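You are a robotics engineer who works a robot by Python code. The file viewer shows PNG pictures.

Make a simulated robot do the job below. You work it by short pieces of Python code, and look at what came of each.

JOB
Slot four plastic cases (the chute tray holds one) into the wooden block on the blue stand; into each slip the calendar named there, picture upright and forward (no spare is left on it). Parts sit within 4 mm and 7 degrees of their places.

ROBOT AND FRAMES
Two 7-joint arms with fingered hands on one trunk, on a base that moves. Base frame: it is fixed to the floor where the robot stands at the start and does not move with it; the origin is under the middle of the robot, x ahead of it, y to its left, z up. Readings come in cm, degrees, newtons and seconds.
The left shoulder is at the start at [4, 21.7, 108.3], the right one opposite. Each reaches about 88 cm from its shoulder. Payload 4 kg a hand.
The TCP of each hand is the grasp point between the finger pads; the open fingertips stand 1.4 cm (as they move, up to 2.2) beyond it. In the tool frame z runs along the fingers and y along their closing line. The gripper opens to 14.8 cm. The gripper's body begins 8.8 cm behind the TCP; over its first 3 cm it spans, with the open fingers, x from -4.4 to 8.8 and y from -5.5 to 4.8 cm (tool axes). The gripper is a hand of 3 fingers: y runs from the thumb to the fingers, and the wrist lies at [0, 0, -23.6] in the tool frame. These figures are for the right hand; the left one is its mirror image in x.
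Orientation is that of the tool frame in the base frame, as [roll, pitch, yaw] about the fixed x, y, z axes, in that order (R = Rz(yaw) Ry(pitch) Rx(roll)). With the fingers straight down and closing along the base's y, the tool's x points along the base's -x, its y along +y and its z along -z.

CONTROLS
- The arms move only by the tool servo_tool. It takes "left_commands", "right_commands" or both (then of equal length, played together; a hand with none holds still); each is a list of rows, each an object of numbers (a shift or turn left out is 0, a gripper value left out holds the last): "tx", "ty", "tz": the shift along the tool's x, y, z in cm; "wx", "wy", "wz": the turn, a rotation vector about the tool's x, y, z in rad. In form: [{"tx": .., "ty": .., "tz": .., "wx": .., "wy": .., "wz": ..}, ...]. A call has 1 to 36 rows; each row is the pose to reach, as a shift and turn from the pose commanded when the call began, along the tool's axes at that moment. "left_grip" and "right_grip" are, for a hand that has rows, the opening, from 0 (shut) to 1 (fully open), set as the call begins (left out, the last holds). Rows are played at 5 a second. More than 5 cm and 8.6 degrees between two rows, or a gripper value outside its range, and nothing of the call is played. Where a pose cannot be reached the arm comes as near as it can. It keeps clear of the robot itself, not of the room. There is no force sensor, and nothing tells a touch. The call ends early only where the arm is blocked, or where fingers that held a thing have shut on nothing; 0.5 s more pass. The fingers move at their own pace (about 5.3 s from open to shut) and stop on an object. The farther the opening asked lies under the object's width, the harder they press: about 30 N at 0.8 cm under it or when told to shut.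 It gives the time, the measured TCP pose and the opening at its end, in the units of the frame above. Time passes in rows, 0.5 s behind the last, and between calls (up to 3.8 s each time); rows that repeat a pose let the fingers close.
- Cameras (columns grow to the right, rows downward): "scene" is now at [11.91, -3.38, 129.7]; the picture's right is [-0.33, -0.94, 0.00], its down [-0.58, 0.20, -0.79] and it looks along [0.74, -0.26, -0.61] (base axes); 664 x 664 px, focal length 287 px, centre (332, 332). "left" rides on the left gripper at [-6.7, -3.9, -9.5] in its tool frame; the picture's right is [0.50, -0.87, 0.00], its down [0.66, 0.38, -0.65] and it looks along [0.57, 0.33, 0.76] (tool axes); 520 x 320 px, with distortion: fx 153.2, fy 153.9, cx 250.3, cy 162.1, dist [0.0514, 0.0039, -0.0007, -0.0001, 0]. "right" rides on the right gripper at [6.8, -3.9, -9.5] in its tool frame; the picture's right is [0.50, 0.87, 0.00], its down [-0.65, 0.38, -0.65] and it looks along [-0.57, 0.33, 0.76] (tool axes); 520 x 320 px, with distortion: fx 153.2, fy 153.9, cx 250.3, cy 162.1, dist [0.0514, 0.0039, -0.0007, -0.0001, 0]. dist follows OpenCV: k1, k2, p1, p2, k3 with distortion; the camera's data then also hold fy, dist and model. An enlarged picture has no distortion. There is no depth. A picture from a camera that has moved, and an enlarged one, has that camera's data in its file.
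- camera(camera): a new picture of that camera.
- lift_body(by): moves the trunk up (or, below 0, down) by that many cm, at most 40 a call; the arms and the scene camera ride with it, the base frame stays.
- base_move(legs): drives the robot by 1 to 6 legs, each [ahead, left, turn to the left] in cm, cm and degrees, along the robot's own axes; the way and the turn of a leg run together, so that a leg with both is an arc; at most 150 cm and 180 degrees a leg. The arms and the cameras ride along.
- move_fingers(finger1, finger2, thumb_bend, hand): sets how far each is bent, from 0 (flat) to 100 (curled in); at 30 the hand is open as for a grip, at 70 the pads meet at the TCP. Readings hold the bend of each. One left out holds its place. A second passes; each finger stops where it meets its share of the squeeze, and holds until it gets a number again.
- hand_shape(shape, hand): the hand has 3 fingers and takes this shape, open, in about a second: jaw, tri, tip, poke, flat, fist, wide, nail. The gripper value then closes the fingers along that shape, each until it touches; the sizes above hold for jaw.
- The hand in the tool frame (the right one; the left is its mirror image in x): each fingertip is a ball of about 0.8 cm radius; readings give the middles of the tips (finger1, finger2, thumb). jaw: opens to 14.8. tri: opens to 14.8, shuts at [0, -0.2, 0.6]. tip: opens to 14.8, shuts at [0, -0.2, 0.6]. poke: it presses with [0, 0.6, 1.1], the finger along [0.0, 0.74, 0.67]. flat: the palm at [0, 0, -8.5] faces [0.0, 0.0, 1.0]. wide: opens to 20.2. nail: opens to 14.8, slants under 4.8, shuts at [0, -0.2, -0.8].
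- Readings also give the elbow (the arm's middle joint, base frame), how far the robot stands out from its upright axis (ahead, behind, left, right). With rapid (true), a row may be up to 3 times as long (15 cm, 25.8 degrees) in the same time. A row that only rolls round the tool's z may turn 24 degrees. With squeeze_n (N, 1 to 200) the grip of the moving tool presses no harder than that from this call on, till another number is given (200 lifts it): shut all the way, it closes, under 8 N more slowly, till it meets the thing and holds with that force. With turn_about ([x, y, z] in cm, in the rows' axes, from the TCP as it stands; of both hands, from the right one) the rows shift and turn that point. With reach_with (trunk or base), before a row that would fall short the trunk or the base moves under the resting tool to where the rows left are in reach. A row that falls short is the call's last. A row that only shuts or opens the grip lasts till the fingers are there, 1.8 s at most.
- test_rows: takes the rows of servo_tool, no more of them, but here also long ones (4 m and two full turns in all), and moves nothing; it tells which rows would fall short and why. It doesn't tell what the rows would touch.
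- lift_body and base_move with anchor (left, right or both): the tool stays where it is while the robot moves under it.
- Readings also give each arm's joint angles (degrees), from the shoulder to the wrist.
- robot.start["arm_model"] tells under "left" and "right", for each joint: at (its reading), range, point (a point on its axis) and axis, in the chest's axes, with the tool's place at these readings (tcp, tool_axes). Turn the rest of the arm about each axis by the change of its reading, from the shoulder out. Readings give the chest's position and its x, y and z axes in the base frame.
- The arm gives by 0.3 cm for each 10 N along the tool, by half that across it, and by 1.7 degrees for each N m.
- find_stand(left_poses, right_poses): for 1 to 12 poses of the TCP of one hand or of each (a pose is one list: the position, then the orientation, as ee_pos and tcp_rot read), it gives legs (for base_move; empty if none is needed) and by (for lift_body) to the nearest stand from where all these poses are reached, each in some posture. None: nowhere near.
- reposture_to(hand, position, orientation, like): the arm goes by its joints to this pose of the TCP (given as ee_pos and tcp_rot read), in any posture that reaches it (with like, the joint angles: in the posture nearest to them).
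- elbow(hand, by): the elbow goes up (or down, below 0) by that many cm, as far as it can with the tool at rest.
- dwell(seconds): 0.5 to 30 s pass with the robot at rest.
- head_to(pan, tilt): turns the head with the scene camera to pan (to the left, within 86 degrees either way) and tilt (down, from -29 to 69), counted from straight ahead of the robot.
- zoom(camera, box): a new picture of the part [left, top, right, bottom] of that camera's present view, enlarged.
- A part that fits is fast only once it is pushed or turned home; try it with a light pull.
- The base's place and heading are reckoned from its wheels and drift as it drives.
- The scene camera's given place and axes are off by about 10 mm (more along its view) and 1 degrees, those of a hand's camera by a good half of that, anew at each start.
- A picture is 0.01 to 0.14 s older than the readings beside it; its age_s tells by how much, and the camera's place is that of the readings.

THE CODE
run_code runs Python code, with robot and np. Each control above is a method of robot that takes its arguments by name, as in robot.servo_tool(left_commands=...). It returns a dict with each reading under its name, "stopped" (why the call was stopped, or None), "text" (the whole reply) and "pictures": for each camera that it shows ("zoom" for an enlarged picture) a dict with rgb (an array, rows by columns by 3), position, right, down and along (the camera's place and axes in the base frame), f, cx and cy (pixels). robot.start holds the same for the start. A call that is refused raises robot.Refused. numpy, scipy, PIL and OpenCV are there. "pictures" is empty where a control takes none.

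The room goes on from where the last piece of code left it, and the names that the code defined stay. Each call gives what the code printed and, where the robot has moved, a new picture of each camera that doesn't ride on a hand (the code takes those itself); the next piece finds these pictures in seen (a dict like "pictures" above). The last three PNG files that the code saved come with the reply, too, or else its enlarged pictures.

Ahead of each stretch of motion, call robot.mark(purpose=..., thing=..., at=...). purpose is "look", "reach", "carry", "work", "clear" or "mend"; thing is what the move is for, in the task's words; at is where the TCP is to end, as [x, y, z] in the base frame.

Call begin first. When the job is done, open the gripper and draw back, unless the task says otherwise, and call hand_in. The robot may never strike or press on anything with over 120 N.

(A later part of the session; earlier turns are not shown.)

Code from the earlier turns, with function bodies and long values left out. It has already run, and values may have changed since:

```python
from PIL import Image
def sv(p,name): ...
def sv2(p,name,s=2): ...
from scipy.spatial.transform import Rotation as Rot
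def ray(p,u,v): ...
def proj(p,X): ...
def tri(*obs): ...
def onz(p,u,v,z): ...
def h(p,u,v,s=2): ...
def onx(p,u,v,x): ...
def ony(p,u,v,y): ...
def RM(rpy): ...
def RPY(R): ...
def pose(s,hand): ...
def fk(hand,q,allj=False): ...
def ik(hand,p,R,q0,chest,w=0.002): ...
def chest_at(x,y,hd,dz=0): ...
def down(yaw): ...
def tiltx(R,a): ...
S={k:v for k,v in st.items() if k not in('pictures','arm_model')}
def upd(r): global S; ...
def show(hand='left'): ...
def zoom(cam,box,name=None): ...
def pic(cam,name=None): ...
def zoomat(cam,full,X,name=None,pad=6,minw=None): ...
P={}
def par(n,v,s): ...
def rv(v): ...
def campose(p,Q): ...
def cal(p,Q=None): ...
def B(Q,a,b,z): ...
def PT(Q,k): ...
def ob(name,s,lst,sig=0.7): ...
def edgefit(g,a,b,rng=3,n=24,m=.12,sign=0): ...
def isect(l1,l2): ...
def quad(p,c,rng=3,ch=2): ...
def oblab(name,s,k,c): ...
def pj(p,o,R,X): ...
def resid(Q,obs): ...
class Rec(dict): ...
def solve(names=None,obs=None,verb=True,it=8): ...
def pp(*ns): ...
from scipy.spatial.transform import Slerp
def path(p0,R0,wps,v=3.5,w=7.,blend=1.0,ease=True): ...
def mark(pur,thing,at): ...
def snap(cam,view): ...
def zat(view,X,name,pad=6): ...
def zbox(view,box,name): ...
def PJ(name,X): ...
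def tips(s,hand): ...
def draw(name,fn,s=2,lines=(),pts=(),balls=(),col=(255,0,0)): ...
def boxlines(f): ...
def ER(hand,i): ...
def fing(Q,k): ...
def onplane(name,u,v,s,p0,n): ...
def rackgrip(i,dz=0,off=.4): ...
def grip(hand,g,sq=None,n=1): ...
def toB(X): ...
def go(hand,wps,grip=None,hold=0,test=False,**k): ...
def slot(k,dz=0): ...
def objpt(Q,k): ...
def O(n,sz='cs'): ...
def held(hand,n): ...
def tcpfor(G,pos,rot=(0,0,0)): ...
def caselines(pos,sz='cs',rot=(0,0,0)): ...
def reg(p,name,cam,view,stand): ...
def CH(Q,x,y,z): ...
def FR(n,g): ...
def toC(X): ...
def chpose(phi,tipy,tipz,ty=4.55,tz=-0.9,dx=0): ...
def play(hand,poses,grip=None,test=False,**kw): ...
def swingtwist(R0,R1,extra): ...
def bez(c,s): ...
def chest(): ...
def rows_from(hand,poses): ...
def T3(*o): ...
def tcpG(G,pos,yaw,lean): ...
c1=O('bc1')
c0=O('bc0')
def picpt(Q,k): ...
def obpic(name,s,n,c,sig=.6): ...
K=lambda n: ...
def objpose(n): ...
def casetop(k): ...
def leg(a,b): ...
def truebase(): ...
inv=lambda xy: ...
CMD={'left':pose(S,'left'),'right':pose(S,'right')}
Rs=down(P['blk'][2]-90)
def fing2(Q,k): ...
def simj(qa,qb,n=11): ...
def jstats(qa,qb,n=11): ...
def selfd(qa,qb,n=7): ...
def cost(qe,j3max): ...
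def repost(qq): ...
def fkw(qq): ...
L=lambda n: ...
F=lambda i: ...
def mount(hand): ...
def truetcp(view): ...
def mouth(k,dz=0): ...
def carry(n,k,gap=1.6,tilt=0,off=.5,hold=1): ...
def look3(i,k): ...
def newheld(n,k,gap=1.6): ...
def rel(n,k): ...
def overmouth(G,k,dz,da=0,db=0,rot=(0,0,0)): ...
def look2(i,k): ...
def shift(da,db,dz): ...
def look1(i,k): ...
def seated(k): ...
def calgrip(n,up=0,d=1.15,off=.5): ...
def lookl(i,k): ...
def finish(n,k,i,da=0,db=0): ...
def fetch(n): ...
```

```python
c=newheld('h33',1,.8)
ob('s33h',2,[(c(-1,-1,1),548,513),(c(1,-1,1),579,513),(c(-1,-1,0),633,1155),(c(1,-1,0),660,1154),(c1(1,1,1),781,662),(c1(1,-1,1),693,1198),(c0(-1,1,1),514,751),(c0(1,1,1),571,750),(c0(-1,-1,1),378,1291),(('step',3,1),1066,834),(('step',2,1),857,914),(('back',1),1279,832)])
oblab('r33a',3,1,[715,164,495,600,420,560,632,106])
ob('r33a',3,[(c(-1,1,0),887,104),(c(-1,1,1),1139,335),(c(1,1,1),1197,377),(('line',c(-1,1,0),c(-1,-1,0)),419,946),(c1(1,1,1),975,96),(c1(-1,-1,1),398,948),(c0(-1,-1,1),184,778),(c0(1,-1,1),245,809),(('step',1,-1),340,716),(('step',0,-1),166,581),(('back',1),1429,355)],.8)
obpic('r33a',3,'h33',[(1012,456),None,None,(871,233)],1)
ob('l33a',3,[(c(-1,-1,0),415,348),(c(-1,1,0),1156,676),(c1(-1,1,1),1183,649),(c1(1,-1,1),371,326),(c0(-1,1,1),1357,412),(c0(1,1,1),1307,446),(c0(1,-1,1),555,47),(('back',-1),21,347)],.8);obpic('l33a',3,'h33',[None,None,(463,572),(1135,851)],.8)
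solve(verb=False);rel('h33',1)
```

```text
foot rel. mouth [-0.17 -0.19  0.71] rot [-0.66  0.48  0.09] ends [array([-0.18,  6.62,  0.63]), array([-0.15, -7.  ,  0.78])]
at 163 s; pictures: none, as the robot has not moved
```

```python
mark('work','slip the Coast calendar into its case',mouth(1,.75))
r=play('right',[shift(.13,.17,z) for z in (-.15,-.3,-.4)]);print(r['stopped'],pose(S,'right')[0],CMD['right'][0])
look2(34,1)
```

```text
3 rows; at [ 78.06 -33.8   98.74] [-179.8, 0.0, 77.6] err [-0.07 -0.07 -0.01] [0.04 0.2  0.09] w 0.41 [[0.44, 0.33, 0.55], [-0.69, 0.27, 0.55], [-0.03, -1.3, 0.61]]
None [ 78.06 -33.8   98.74] [ 78.13 -33.73  98.75]
at 164 s; pictures: scene, a.png, b.png, c.png
```

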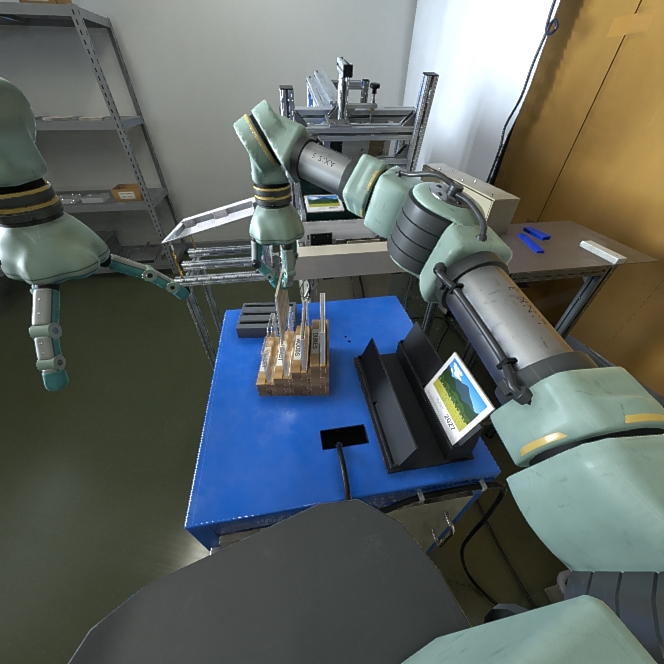

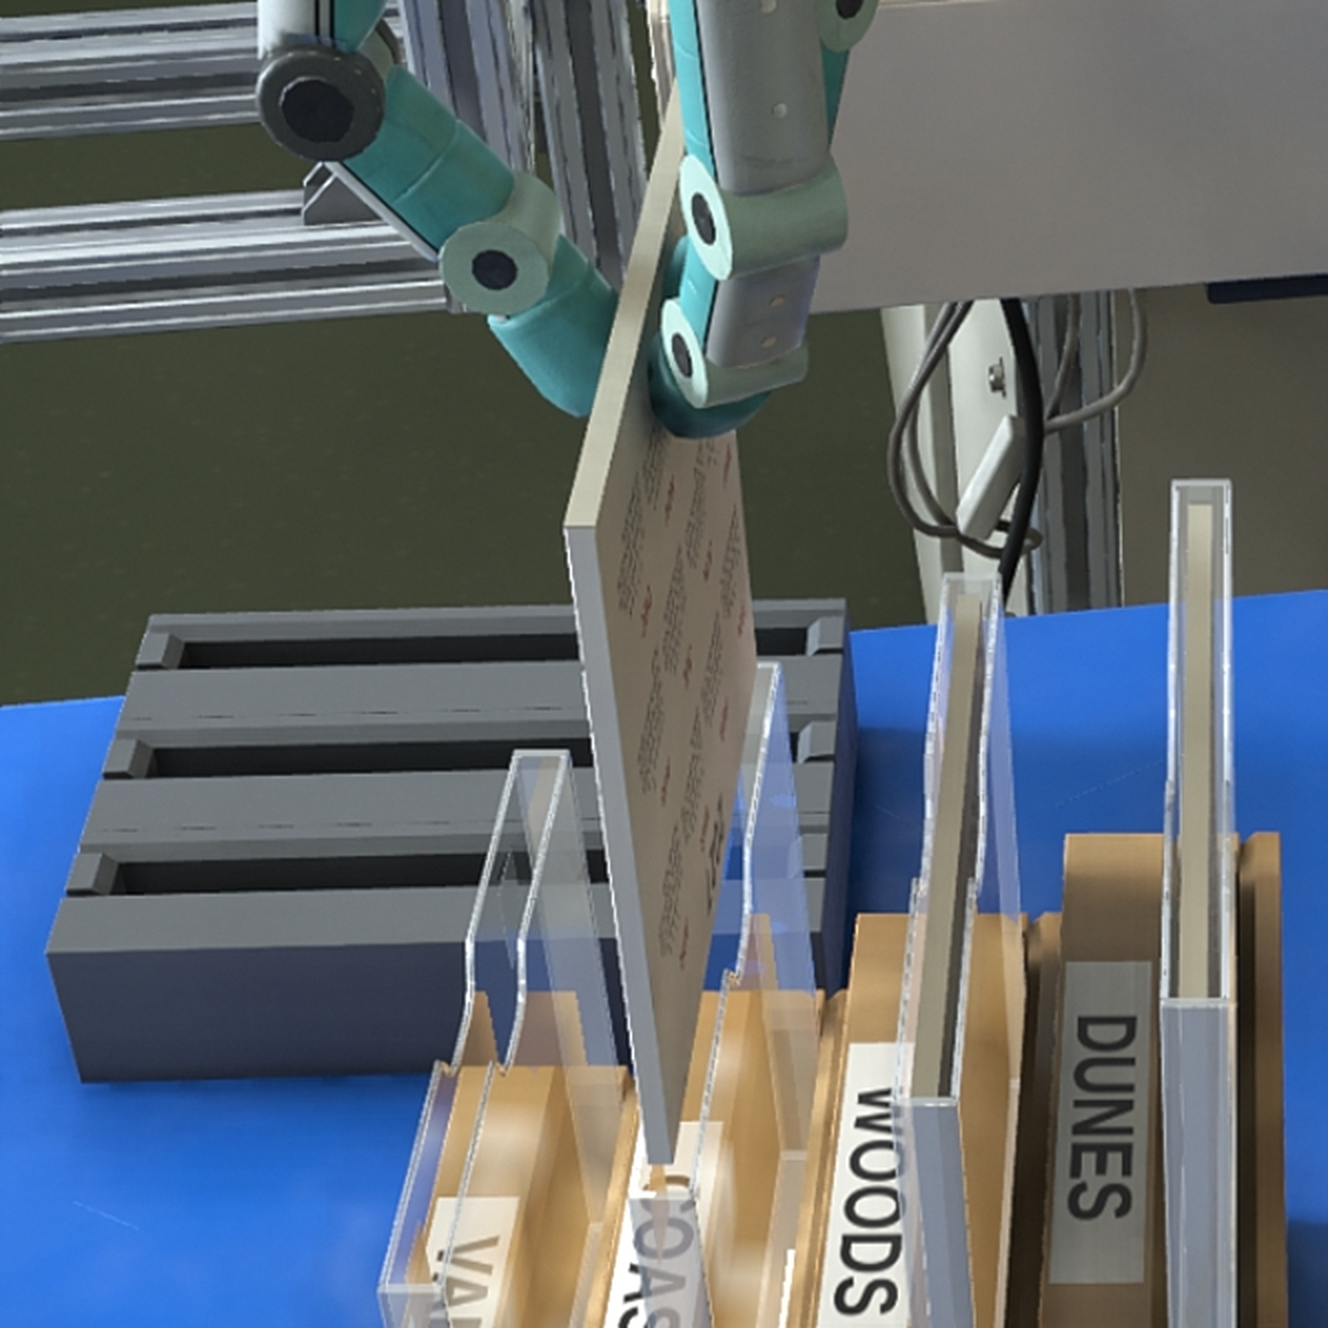

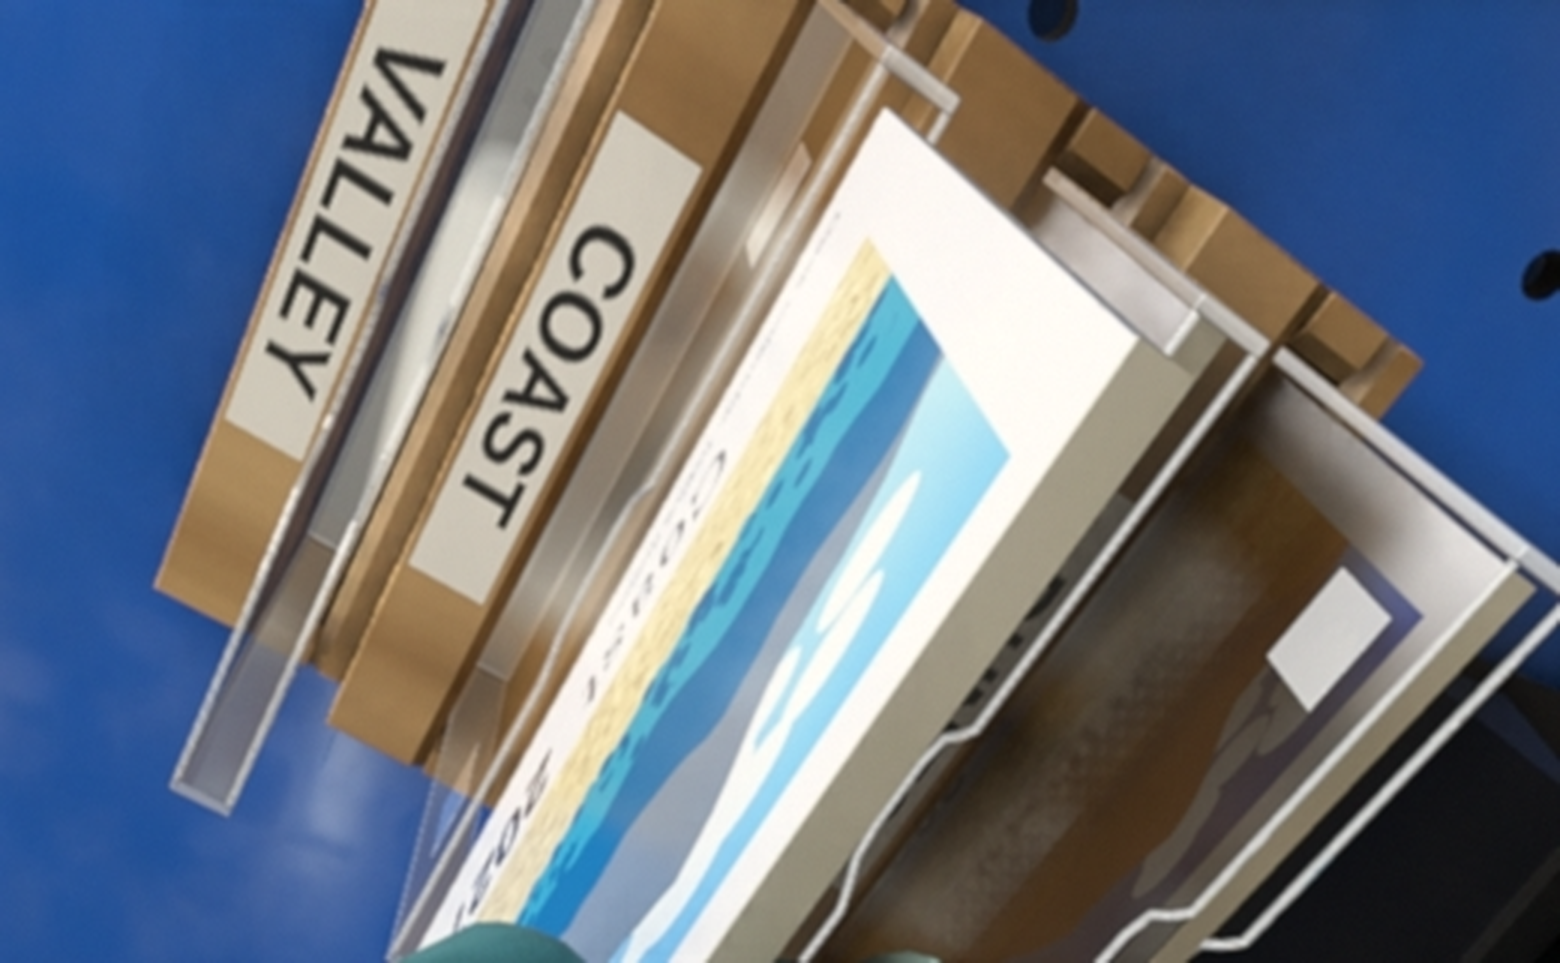

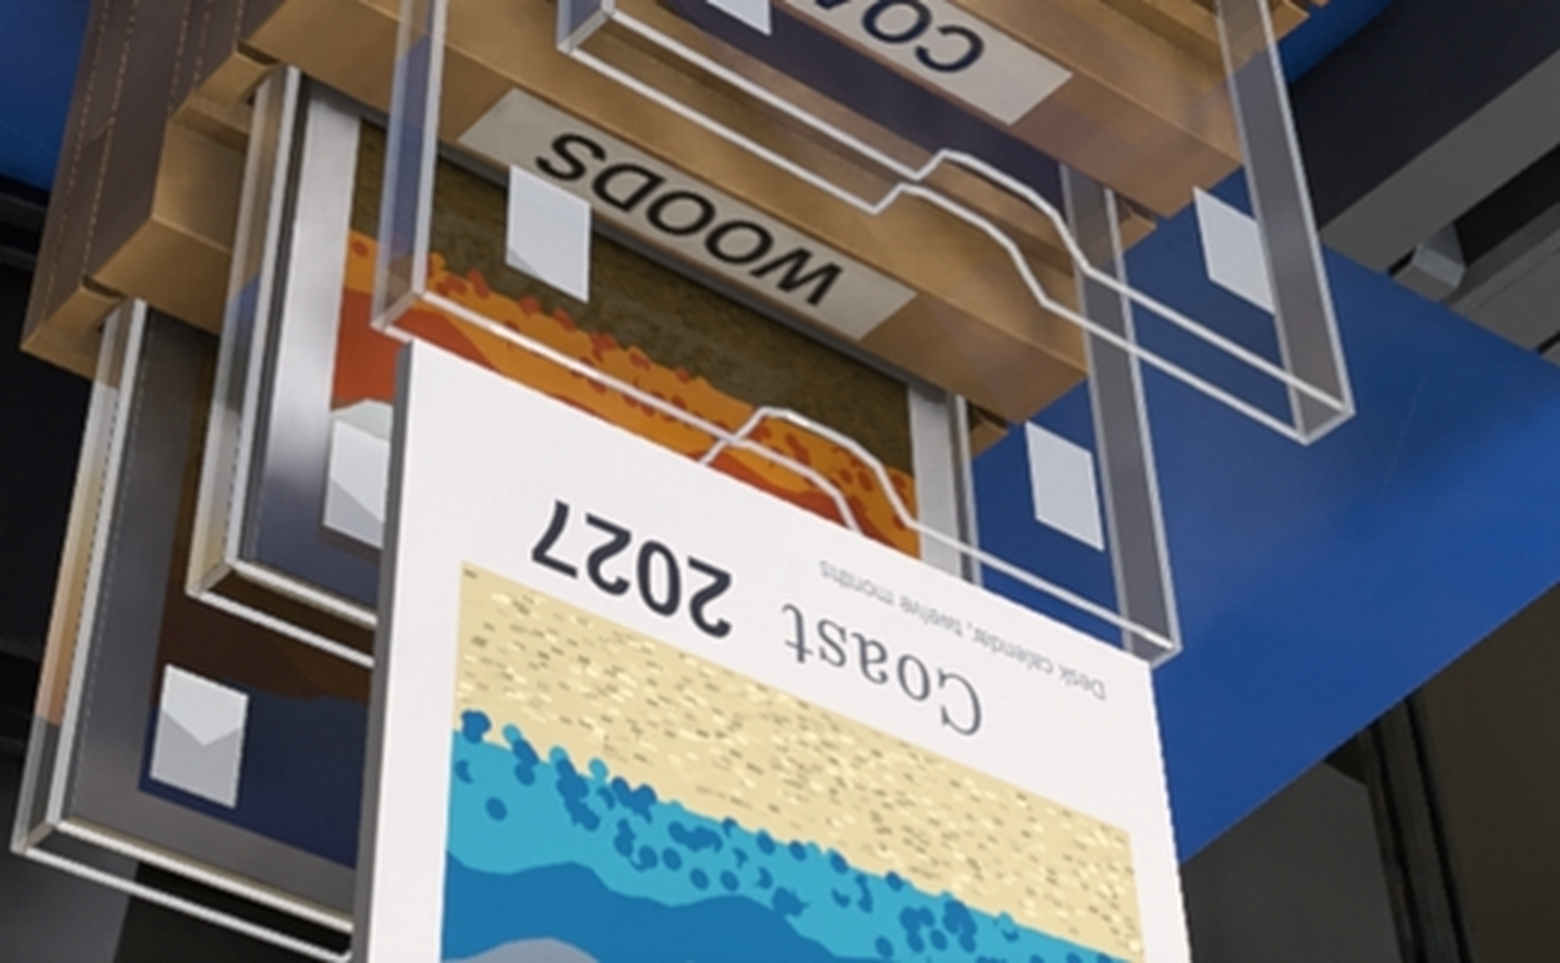

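```python
c=newheld('h34',1,.4)
ob('s34h',2,[(c(-1,-1,1),564,527),(c(1,-1,1),595,527),(c(-1,-1,0),645,1164),(c(1,-1,0),672,1163),(c1(1,1,1),781,662),(c1(1,-1,1),694,1198),(c0(-1,1,1),514,751),(c0(1,1,1),571,750),(c0(-1,-1,1),378,1291),(('step',3,1),1066,834),(('step',2,1),857,914),(('back',1),1279,832)])
oblab('r34a',3,1,[702,166,483,605,409,565,619,110])
ob('r34a',3,[(c(-1,1,0),885,107),(c(-1,1,1),1138,335),(c(1,1,1),1195,377),(('line',c(-1,1,0),c(-1,-1,0)),419,946),(c1(1,1,1),961,98),(c1(-1,-1,1),388,955),(c0(-1,-1,1),171,786),(c0(1,-1,1),231,816),(('step',1,-1),327,720),(('step',0,-1),153,586),(('back',1),1423,362)],.8)
obpic('r34a',3,'h34',[(1011,456),None,None,(869,235)],1)
ob('l34a',3,[(c(-1,-1,0),412,339),(c(-1,1,0),1149,663),(c1(-1,1,1),1181,649),(c1(1,-1,1),371,326),(c0(-1,1,1),1355,411),(c0(1,1,1),1306,445),(c0(1,-1,1),555,47),(('back',-1),21,347)],.8);obpic('l34a',3,'h34',[None,None,(461,561),(1128,832)],.8)
solve(verb=False);rel('h33',1);rel('h34',1)
print(pose(S,'right')[0],CMD['right'][0])
```

```text
foot rel. mouth [-0.17 -0.2   0.71] rot [-0.67  0.52  0.1 ] ends [array([-0.18,  6.61,  0.63]), array([-0.16, -7.01,  0.79])]
foot rel. mouth [-0.02 -0.13  0.42] rot [-0.8   0.57  0.16] ends [array([-0.04,  6.68,  0.32]), array([ 0.  , -6.94,  0.51])]
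[ 78.06 -33.8   98.74] [ 78.13 -33.73  98.75]
at 164 s; pictures: none, as the robot has not moved
```

```python
r=play('right',[shift(0,.08,z) for z in (-.1,-.25,-.5,-.9,-1.3,-1.7)]);print(r['stopped'],pose(S,'right')[0],CMD['right'][0])
lookl(35,1)
```

```text
6 rows; at [ 78.25 -33.74  96.89] [-179.8, 0.0, 77.5] err [ 0.11 -0.09 -0.16] [ 0.04  0.2  -0.01] w 0.41 [[0.44, 0.33, 0.55], [-0.69, 0.27, 0.55], [-0.03, -1.3, 0.61]]
None [ 78.25 -33.74  96.89] [ 78.14 -33.65  97.05]
at 165 s; pictures: scene, c.png, a.png
```

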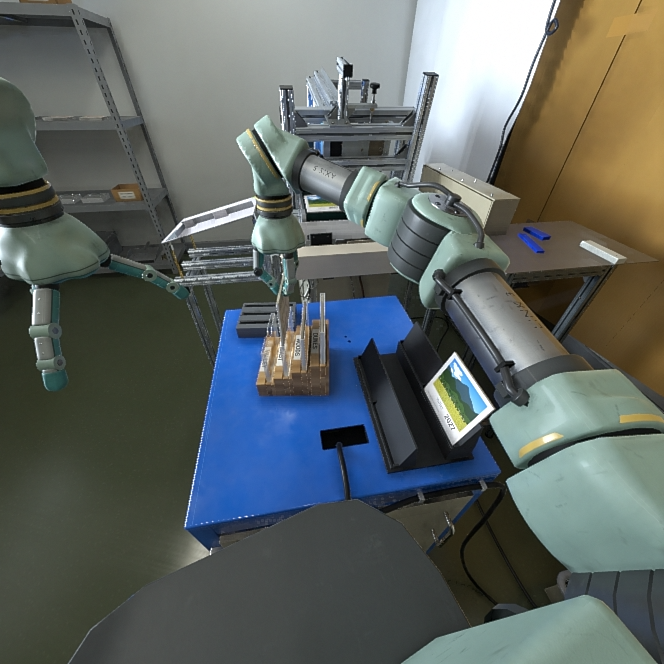

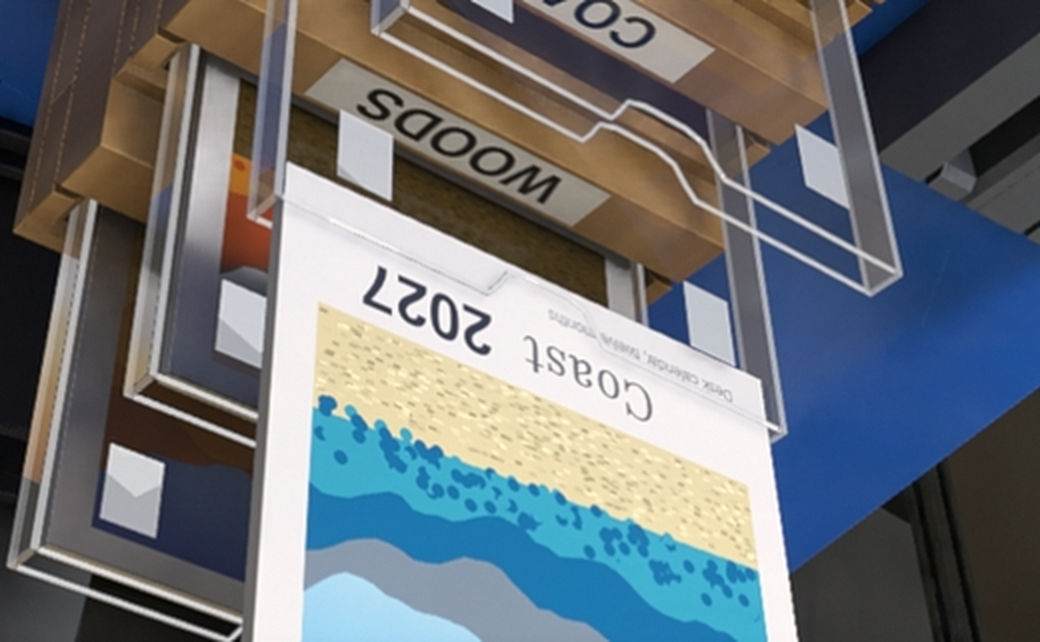

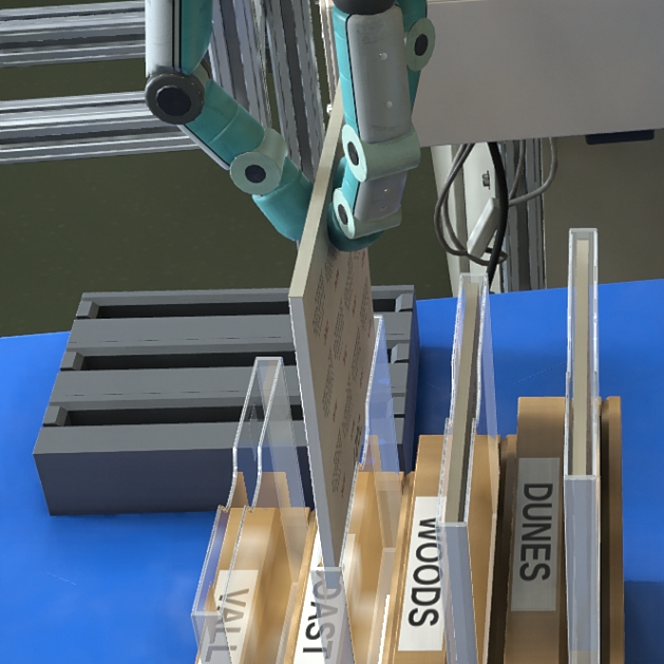

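```python
finish('coast',1,36,-.14,-.05)
```

```text
10 rows; at [ 77.85 -33.69  87.82] [-179.8, 0.0, 77.5] err [-0.15 -0.02 -0.01] [ 0.04  0.2  -0.01] w 0.41 [[0.44, 0.33, 0.55], [-0.69, 0.27, 0.55], [-0.03, -1.3, 0.61]]
t 168.8 w 1.91 [65.0, 65.0, 65.0] [[1.53, 0.86, 0.64], [-1.52, 0.89, 0.59], [0.01, -1.85, 0.62]] [77.99, -33.57, 87.8] [-179.8, 0.0, 77.5]
at 169 s; pictures: scene, b.png, c.png, a.png
```

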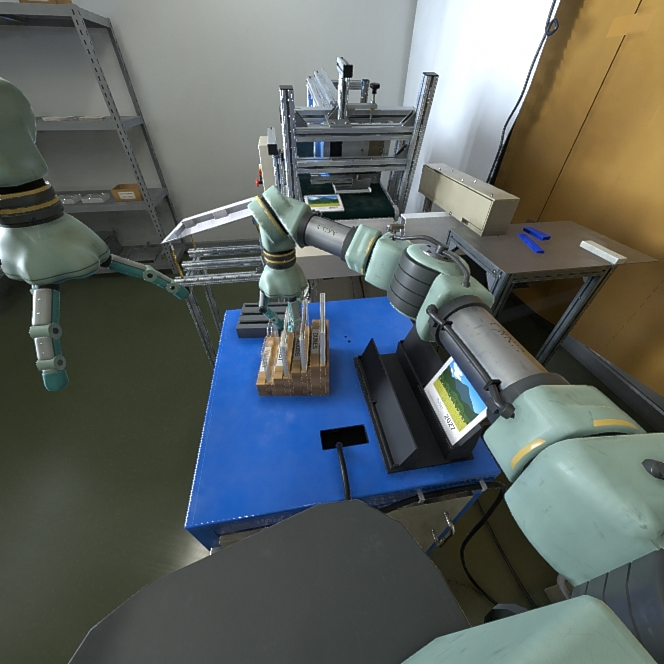

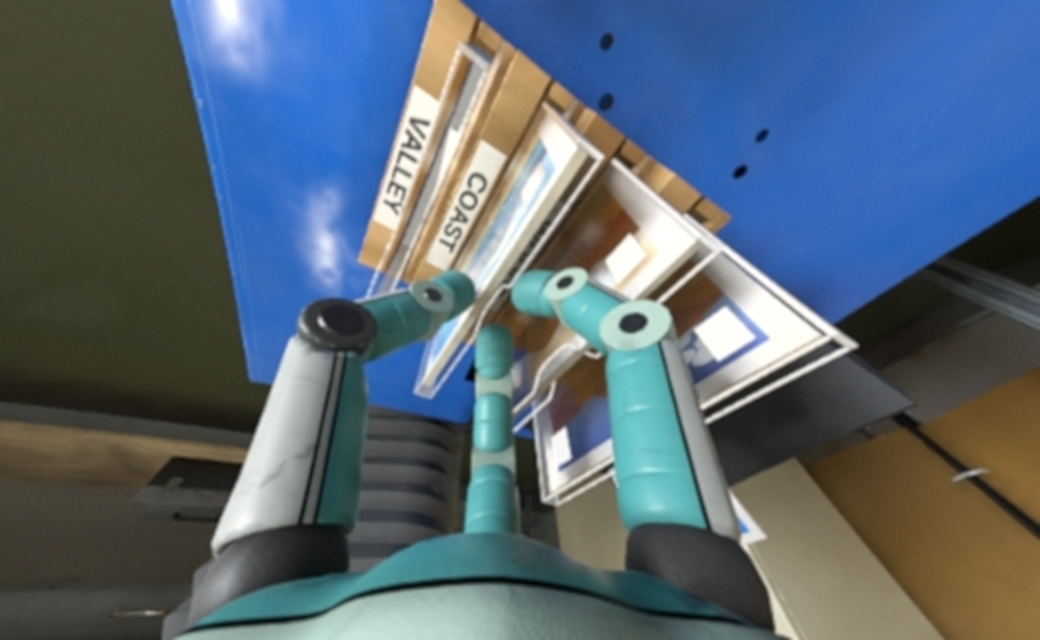

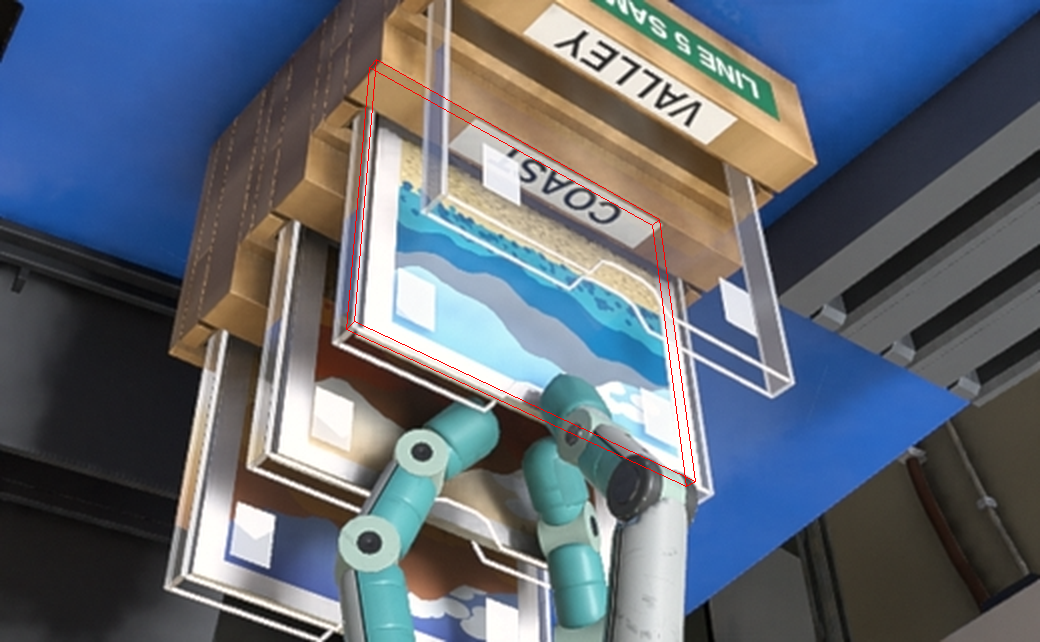

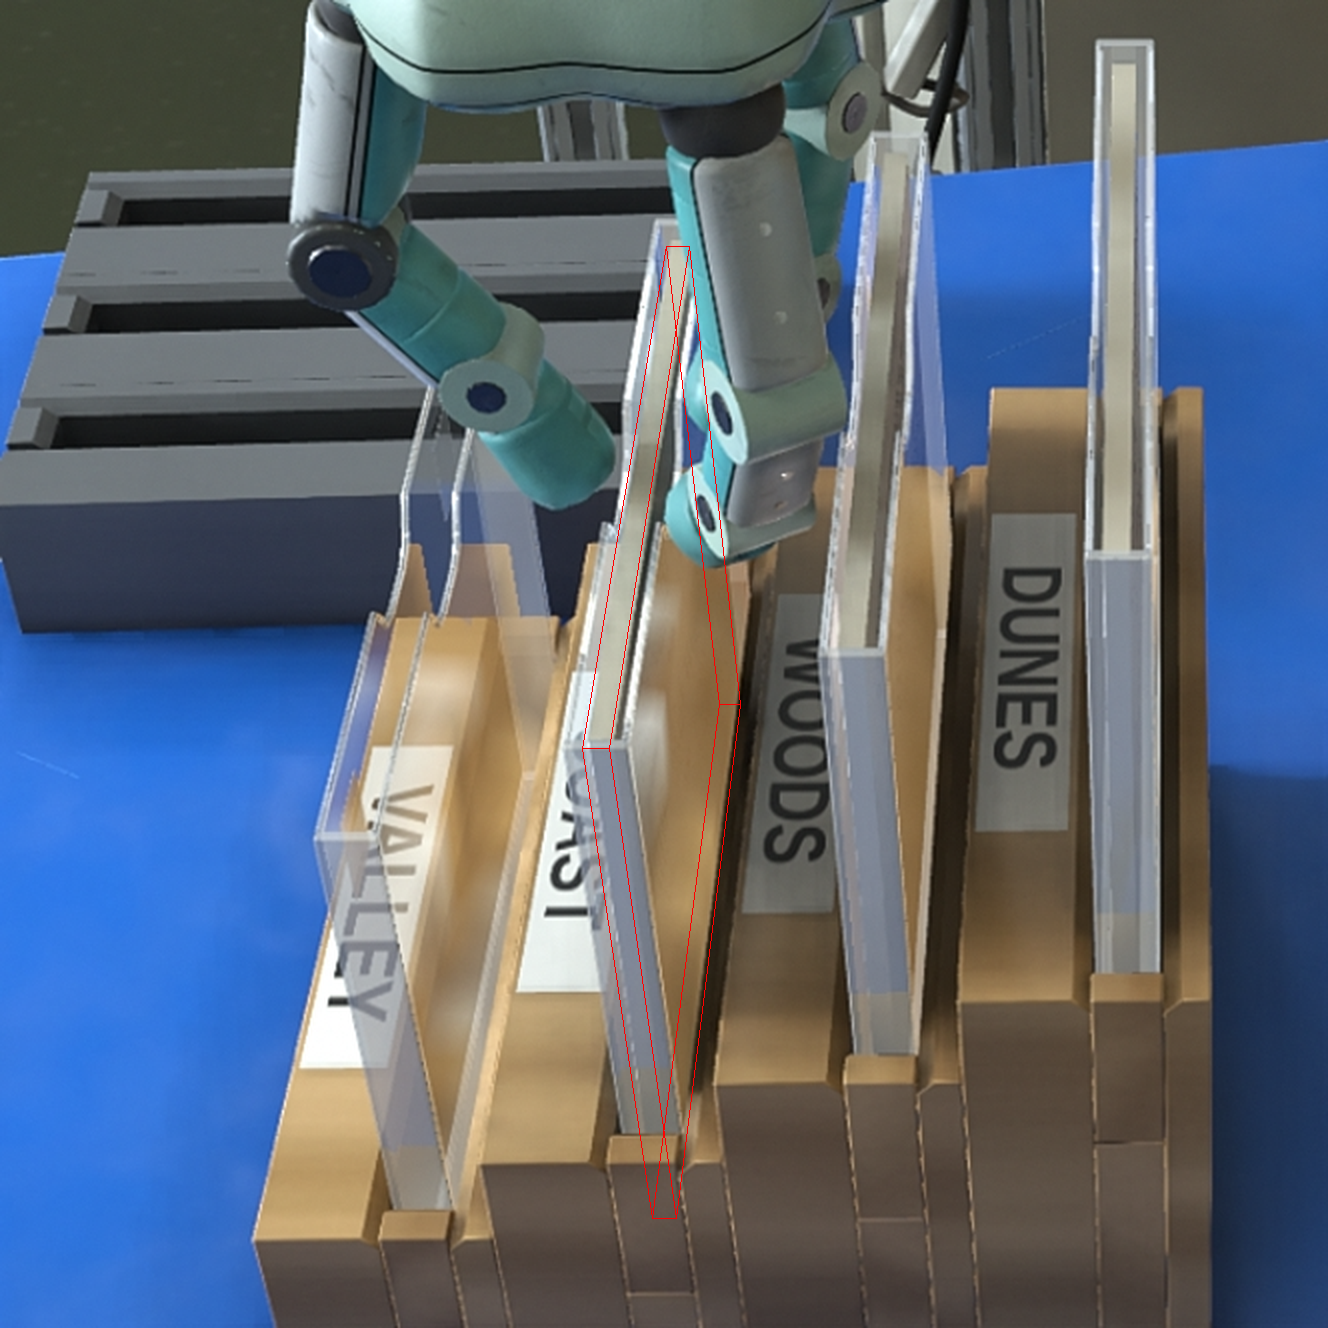

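```python
for n in ('dunes','woods','coast','valley'): print(n,np.round(P['k_'+n],2),np.round(objpose('k_'+n)[0],2),np.round(calgrip(n)[0],2))
print(P['ks'])
po,Ro=objpose('k_valley');w,h=P['ks'][0],P['ks'][1]
L=[[po+Ro@[-.25,s*w/2,z] for s,z in((-1,0),(1,0),(1,h),(-1,h),(-1,0))]]
draw('s34','t.png',6,lines=L);Image.open('t.png').crop((350*6,310*6,530*6,480*6)).save('a.png');import os;os.remove('t.png')
```

```text
dunes [ 28.26 -18.52   0.64  -1.52  19.98   8.19] [ 94.23 -56.48  72.59] [ 98.52 -56.77  82.91]
woods [26.1  -3.86  0.65 -1.47 20.14  8.14] [ 95.26 -41.7   72.6 ] [ 99.56 -42.    82.9 ]
coast [37.19 -2.24  4.66 -1.39 20.15  8.26] [106.43 -42.48  76.61] [110.74 -42.8   86.92]
valley [ 39.29 -16.89   4.65  -1.41  20.22   8.22] [105.36 -57.24  76.6 ] [109.68 -57.56  86.9 ]
[13.62  0.44 11.76]
at 169 s; pictures: a.png
```

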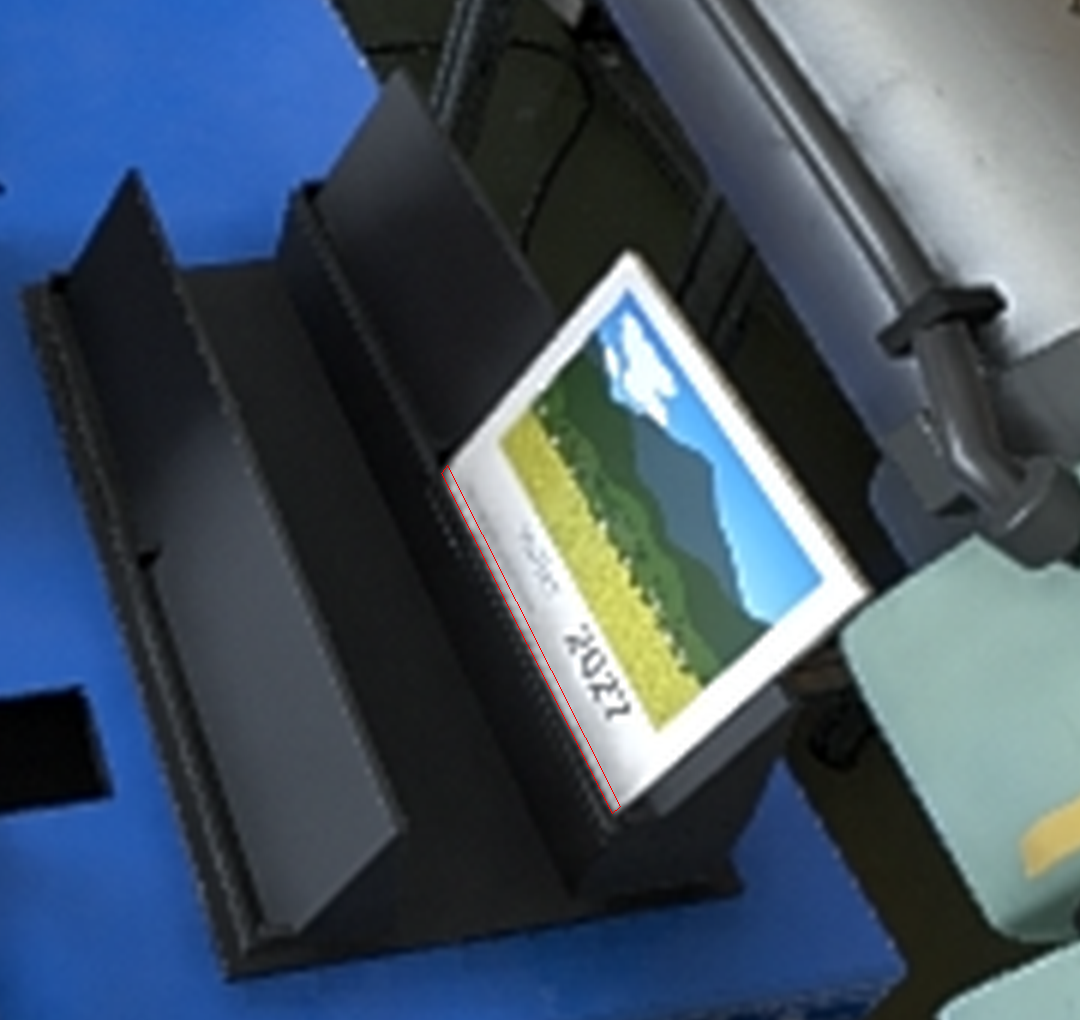

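```python
n='valley';p0,R0_=CMD['right'];zc=mouth(3)[2]+4.5;a=calgrip(n,6.5);mid=Slerp([0,1],Rot.from_matrix([R0_,a[1]]))(.7).as_matrix()
w2=np.r_[(p0*.3+a[0]*.7)[:2],zc+.5]
r=go('right',[(np.r_[p0[:2],zc],R0_),(w2,mid),a,calgrip(n,3),calgrip(n)],v=2.0,w=5,hold=1,test=True)
print(CMD['right'][0],p0)
draw('s34','t.png',6,lines=caselines_ if False else [[po+Ro@[-.22,s*w/2,z] for s,z in((-1,0),(1,0),(1,11.76),(-1,11.76),(-1,0))]]);Image.open('t.png').crop((350*6,310*6,530*6,480*6)).save('a.png');os.remove('t.png')
```

```text
31 every row is in reach
right fingertips at the last pose, as now bent (base frame): [[110.5, -56.1, 86.0], [110.3, -59.1, 86.0], [107.8, -57.4, 86.9]]
[ 78.   -33.67  87.83] [ 78.   -33.67  87.83]
at 169 s; pictures: scene, a.png
```

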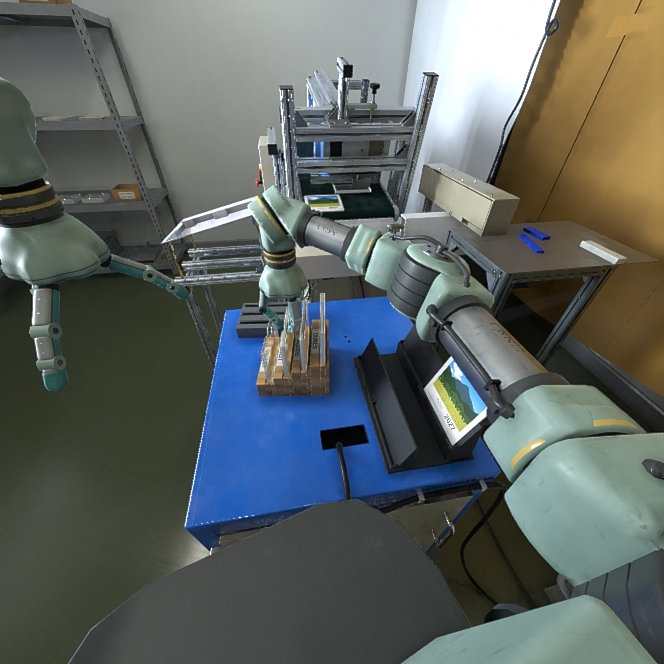

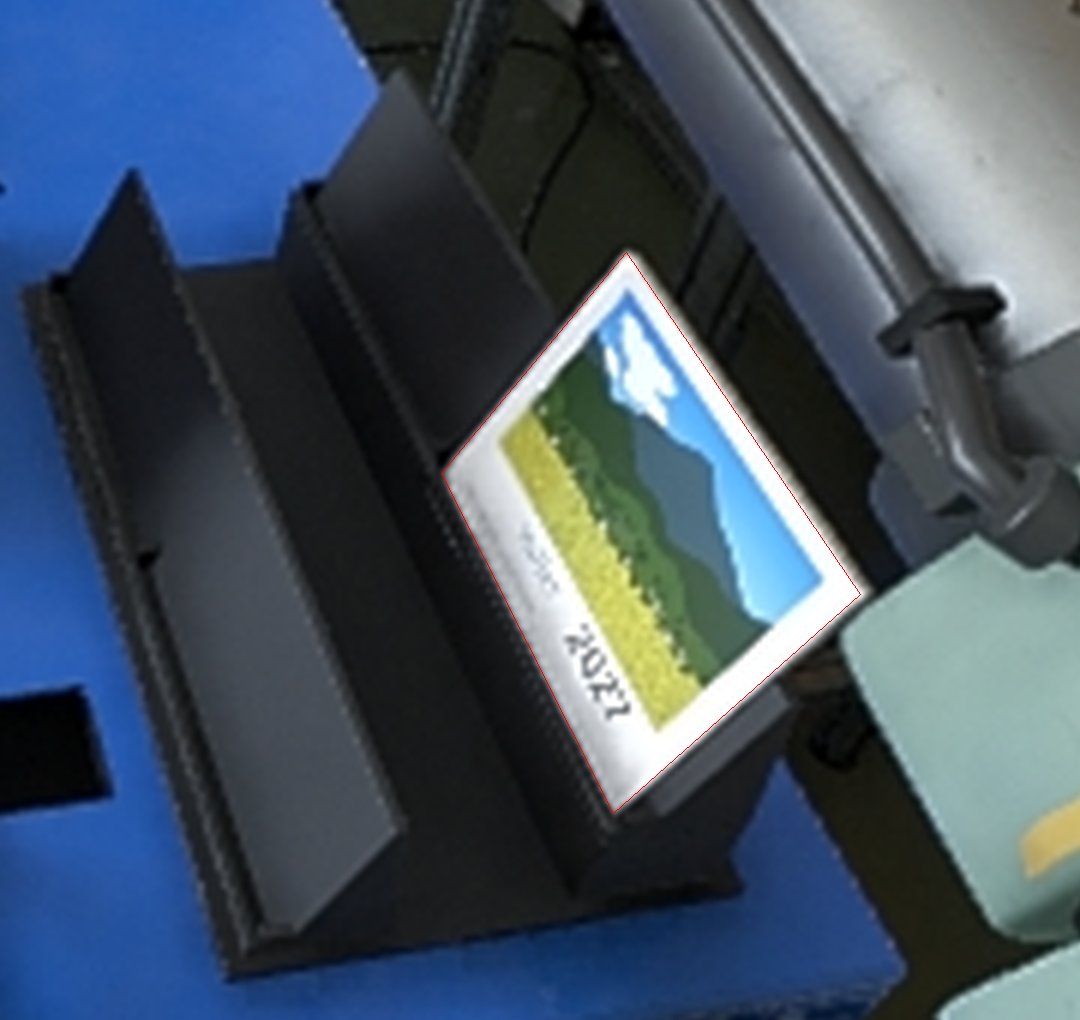

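```python
if fetch('valley'): grip('right',0,8)
snap('right','r37');draw('r37','b.png',2)
snap('scene','s37');po,Ro=objpose('k_valley');zat('s37',[po+Ro@[0,s*8,z] for s in(-1,1) for z in(-1,15)],'s37h',2);draw('s37h','a.png',1,lines=[[po+Ro@[-.22,s*13.62/2,z] for s,z in((-1,0),(1,0),(1,11.76),(-1,11.76),(-1,0))]])
```

```text
31 rows; at [109.81 -57.56  86.97] [-159.8, 0.2, 86.1] err [ 0.13 -0.    0.07] [-0.26 -0.03  0.13] w 2.73 [[1.91, 1.12, 0.6], [-1.99, 1.04, 0.64], [0.02, -2.18, 0.59]]
tips in calendar frame [[ 1.71  1.91 10.66]
 [ 1.64 -1.99 10.64]
 [-1.58  0.02 10.68]]
t 177.8 w 0.5 [71.0, 70.0, 67.0] [[0.49, 0.35, 0.56], [-0.56, 0.28, 0.6], [-0.01, -1.29, 0.55]] [109.79, -57.55, 86.95] [-159.8, 0.2, 86.1]
at 178 s; pictures: scene, b.png, a.png
```

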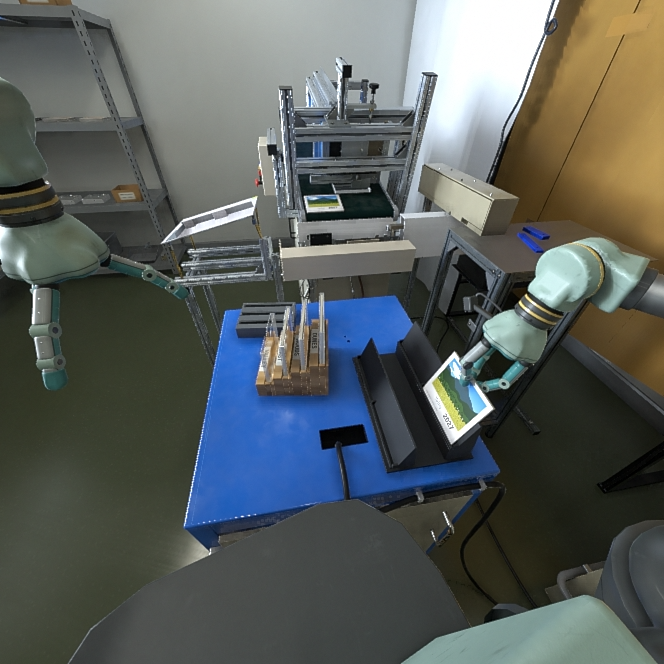

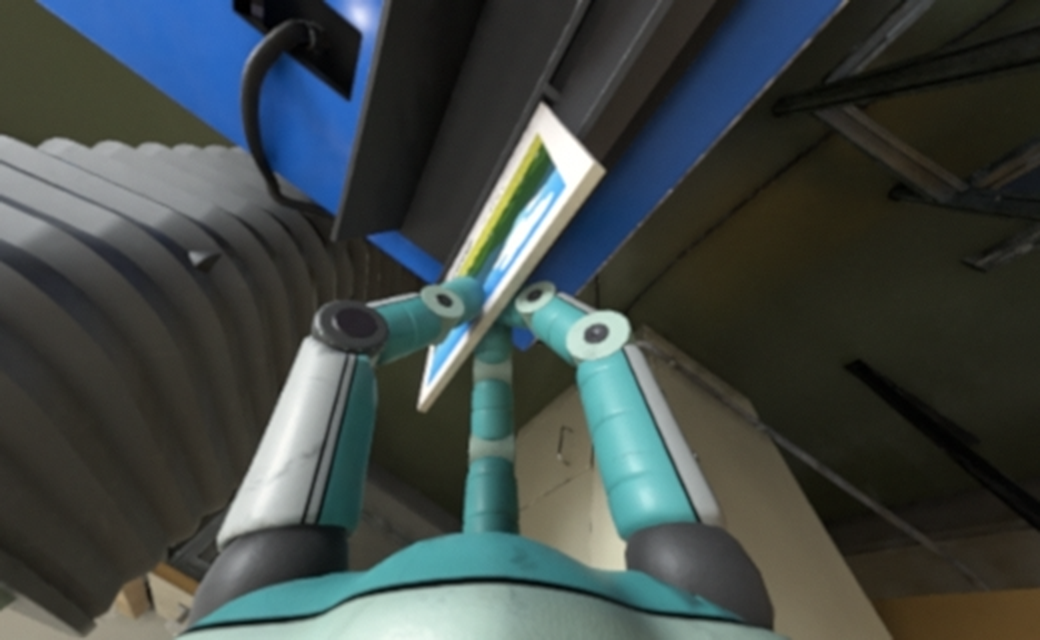

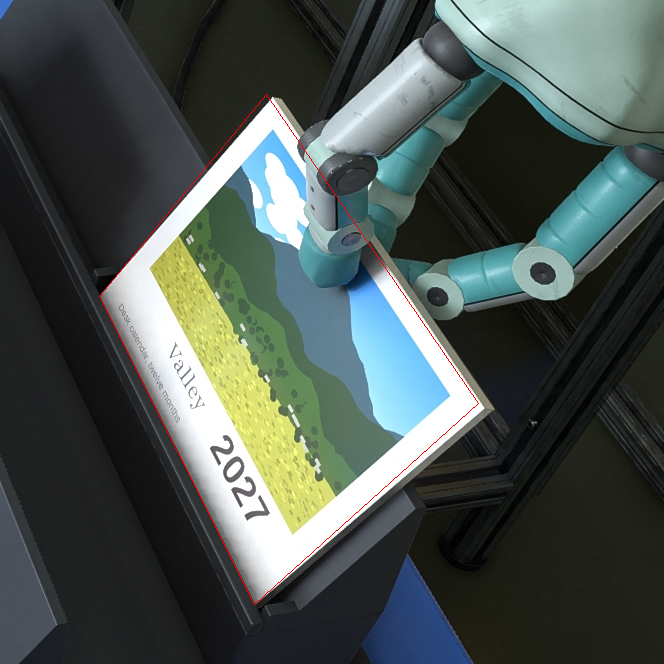

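```python
k=0;p0,R0_=CMD['right'];po,Ro=objpose('k_valley');Rt=down(P['blk'][2]+P['bc0'][5]-90)
Rb=rv([0,0,P['blk'][2]])
t1=mouth(0,.8+11.05)+Rs[:,1]*.55;top=mouth(3)[2]+11.05+2.2
w1=(p0+Ro@[-.35,0,4],R0_);mid=Slerp([0,1],Rot.from_matrix([R0_,Rt]))(.7).as_matrix()
w2=(np.r_[(w1[0]*.8+t1*.2)[:2],top],mid)
W=[w1,w2,(np.r_[t1[:2],top],Rt),(t1,Rt)]
rows=go('right',W,v=2.4,w=5,hold=1,test=True)
cl=[]
for q in rows:
    p=p0+R0_@[q['tx'],q['ty'],q['tz']];R=R0_@Rot.from_rotvec([q['wx'],q['wy'],q['wz']]).as_matrix()
    f=Rb.T@(p+R@[0,-.5,11.05]-mouth(0));cl.append(f)
print(np.round(cl[-16:],1));print([np.round(Rb.T@(mouth(j)-mouth(0)),1) for j in range(4)])
lt=(tips(S,'left')-mouth(0))@Rb;print('left tips',lt)
ok=all(not(abs(f[0]-(Rb.T@(mouth(j)-mouth(0)))[0])<2 and f[2]<2*j+1.2) for f in cl for j in(1,2,3)) and lt[:,0].max()<-10
print(ok)
if ok:
    mark('carry','Valley calendar to its case',mouth(0,.6));r=go('right',W,v=2.4,w=5,hold=1);look2(38,0)
```

```text
30 every row is in reach
right fingertips at the last pose, as now bent (base frame): [[74.3, -32.6, 96.3], [74.1, -33.7, 96.3], [72.6, -32.7, 96.4]]
[[20.7 -8.5  8.3]
 [18.6 -7.6  8.3]
 [16.6 -6.8  8.2]
 [14.5 -5.9  8.2]
 [12.4 -5.1  8.2]
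 [10.3 -4.2  8.2]
 [ 8.2 -3.3  8.2]
 [ 6.2 -2.5  8.2]
 [ 4.1 -1.6  8.2]
 [ 2.  -0.8  8.2]
 [ 0.4 -0.1  7.6]
 [ 0.1  0.   5.7]
 [ 0.1  0.   3.4]
 [ 0.1  0.   1.7]
 [ 0.1  0.   0.8]
 [ 0.1  0.   0.8]]
[array([0., 0., 0.]), array([4.2, 0. , 2. ]), array([ 8.4, -0. ,  4. ]), array([12.6, -0.1,  6. ])]
left tips [[-15.5  -30.02  18.97]
 [ -8.47 -13.    19.02]
 [-26.73 -15.41  19.12]]
False
at 178 s; pictures: scene
```

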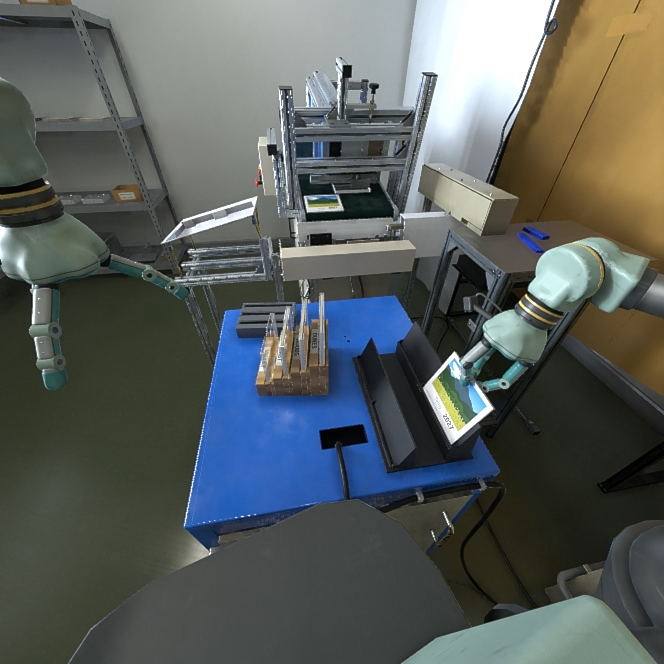

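```python
mark('carry','Valley calendar to its case',mouth(0,.6));r=go('right',W,v=2.4,w=5,hold=1);look2(38,0)
```

```text
30 rows; at [ 73.72 -33.21  96.92] [-180.0, 0.0, 77.6] err [-0.18 -0.22 -0.01] [0.   0.   0.41] w 0.42 [[0.49, 0.35, 0.56], [-0.57, 0.28, 0.51], [0.03, -1.34, 0.59]]
at 185 s; pictures: scene, a.png, b.png, c.png
```

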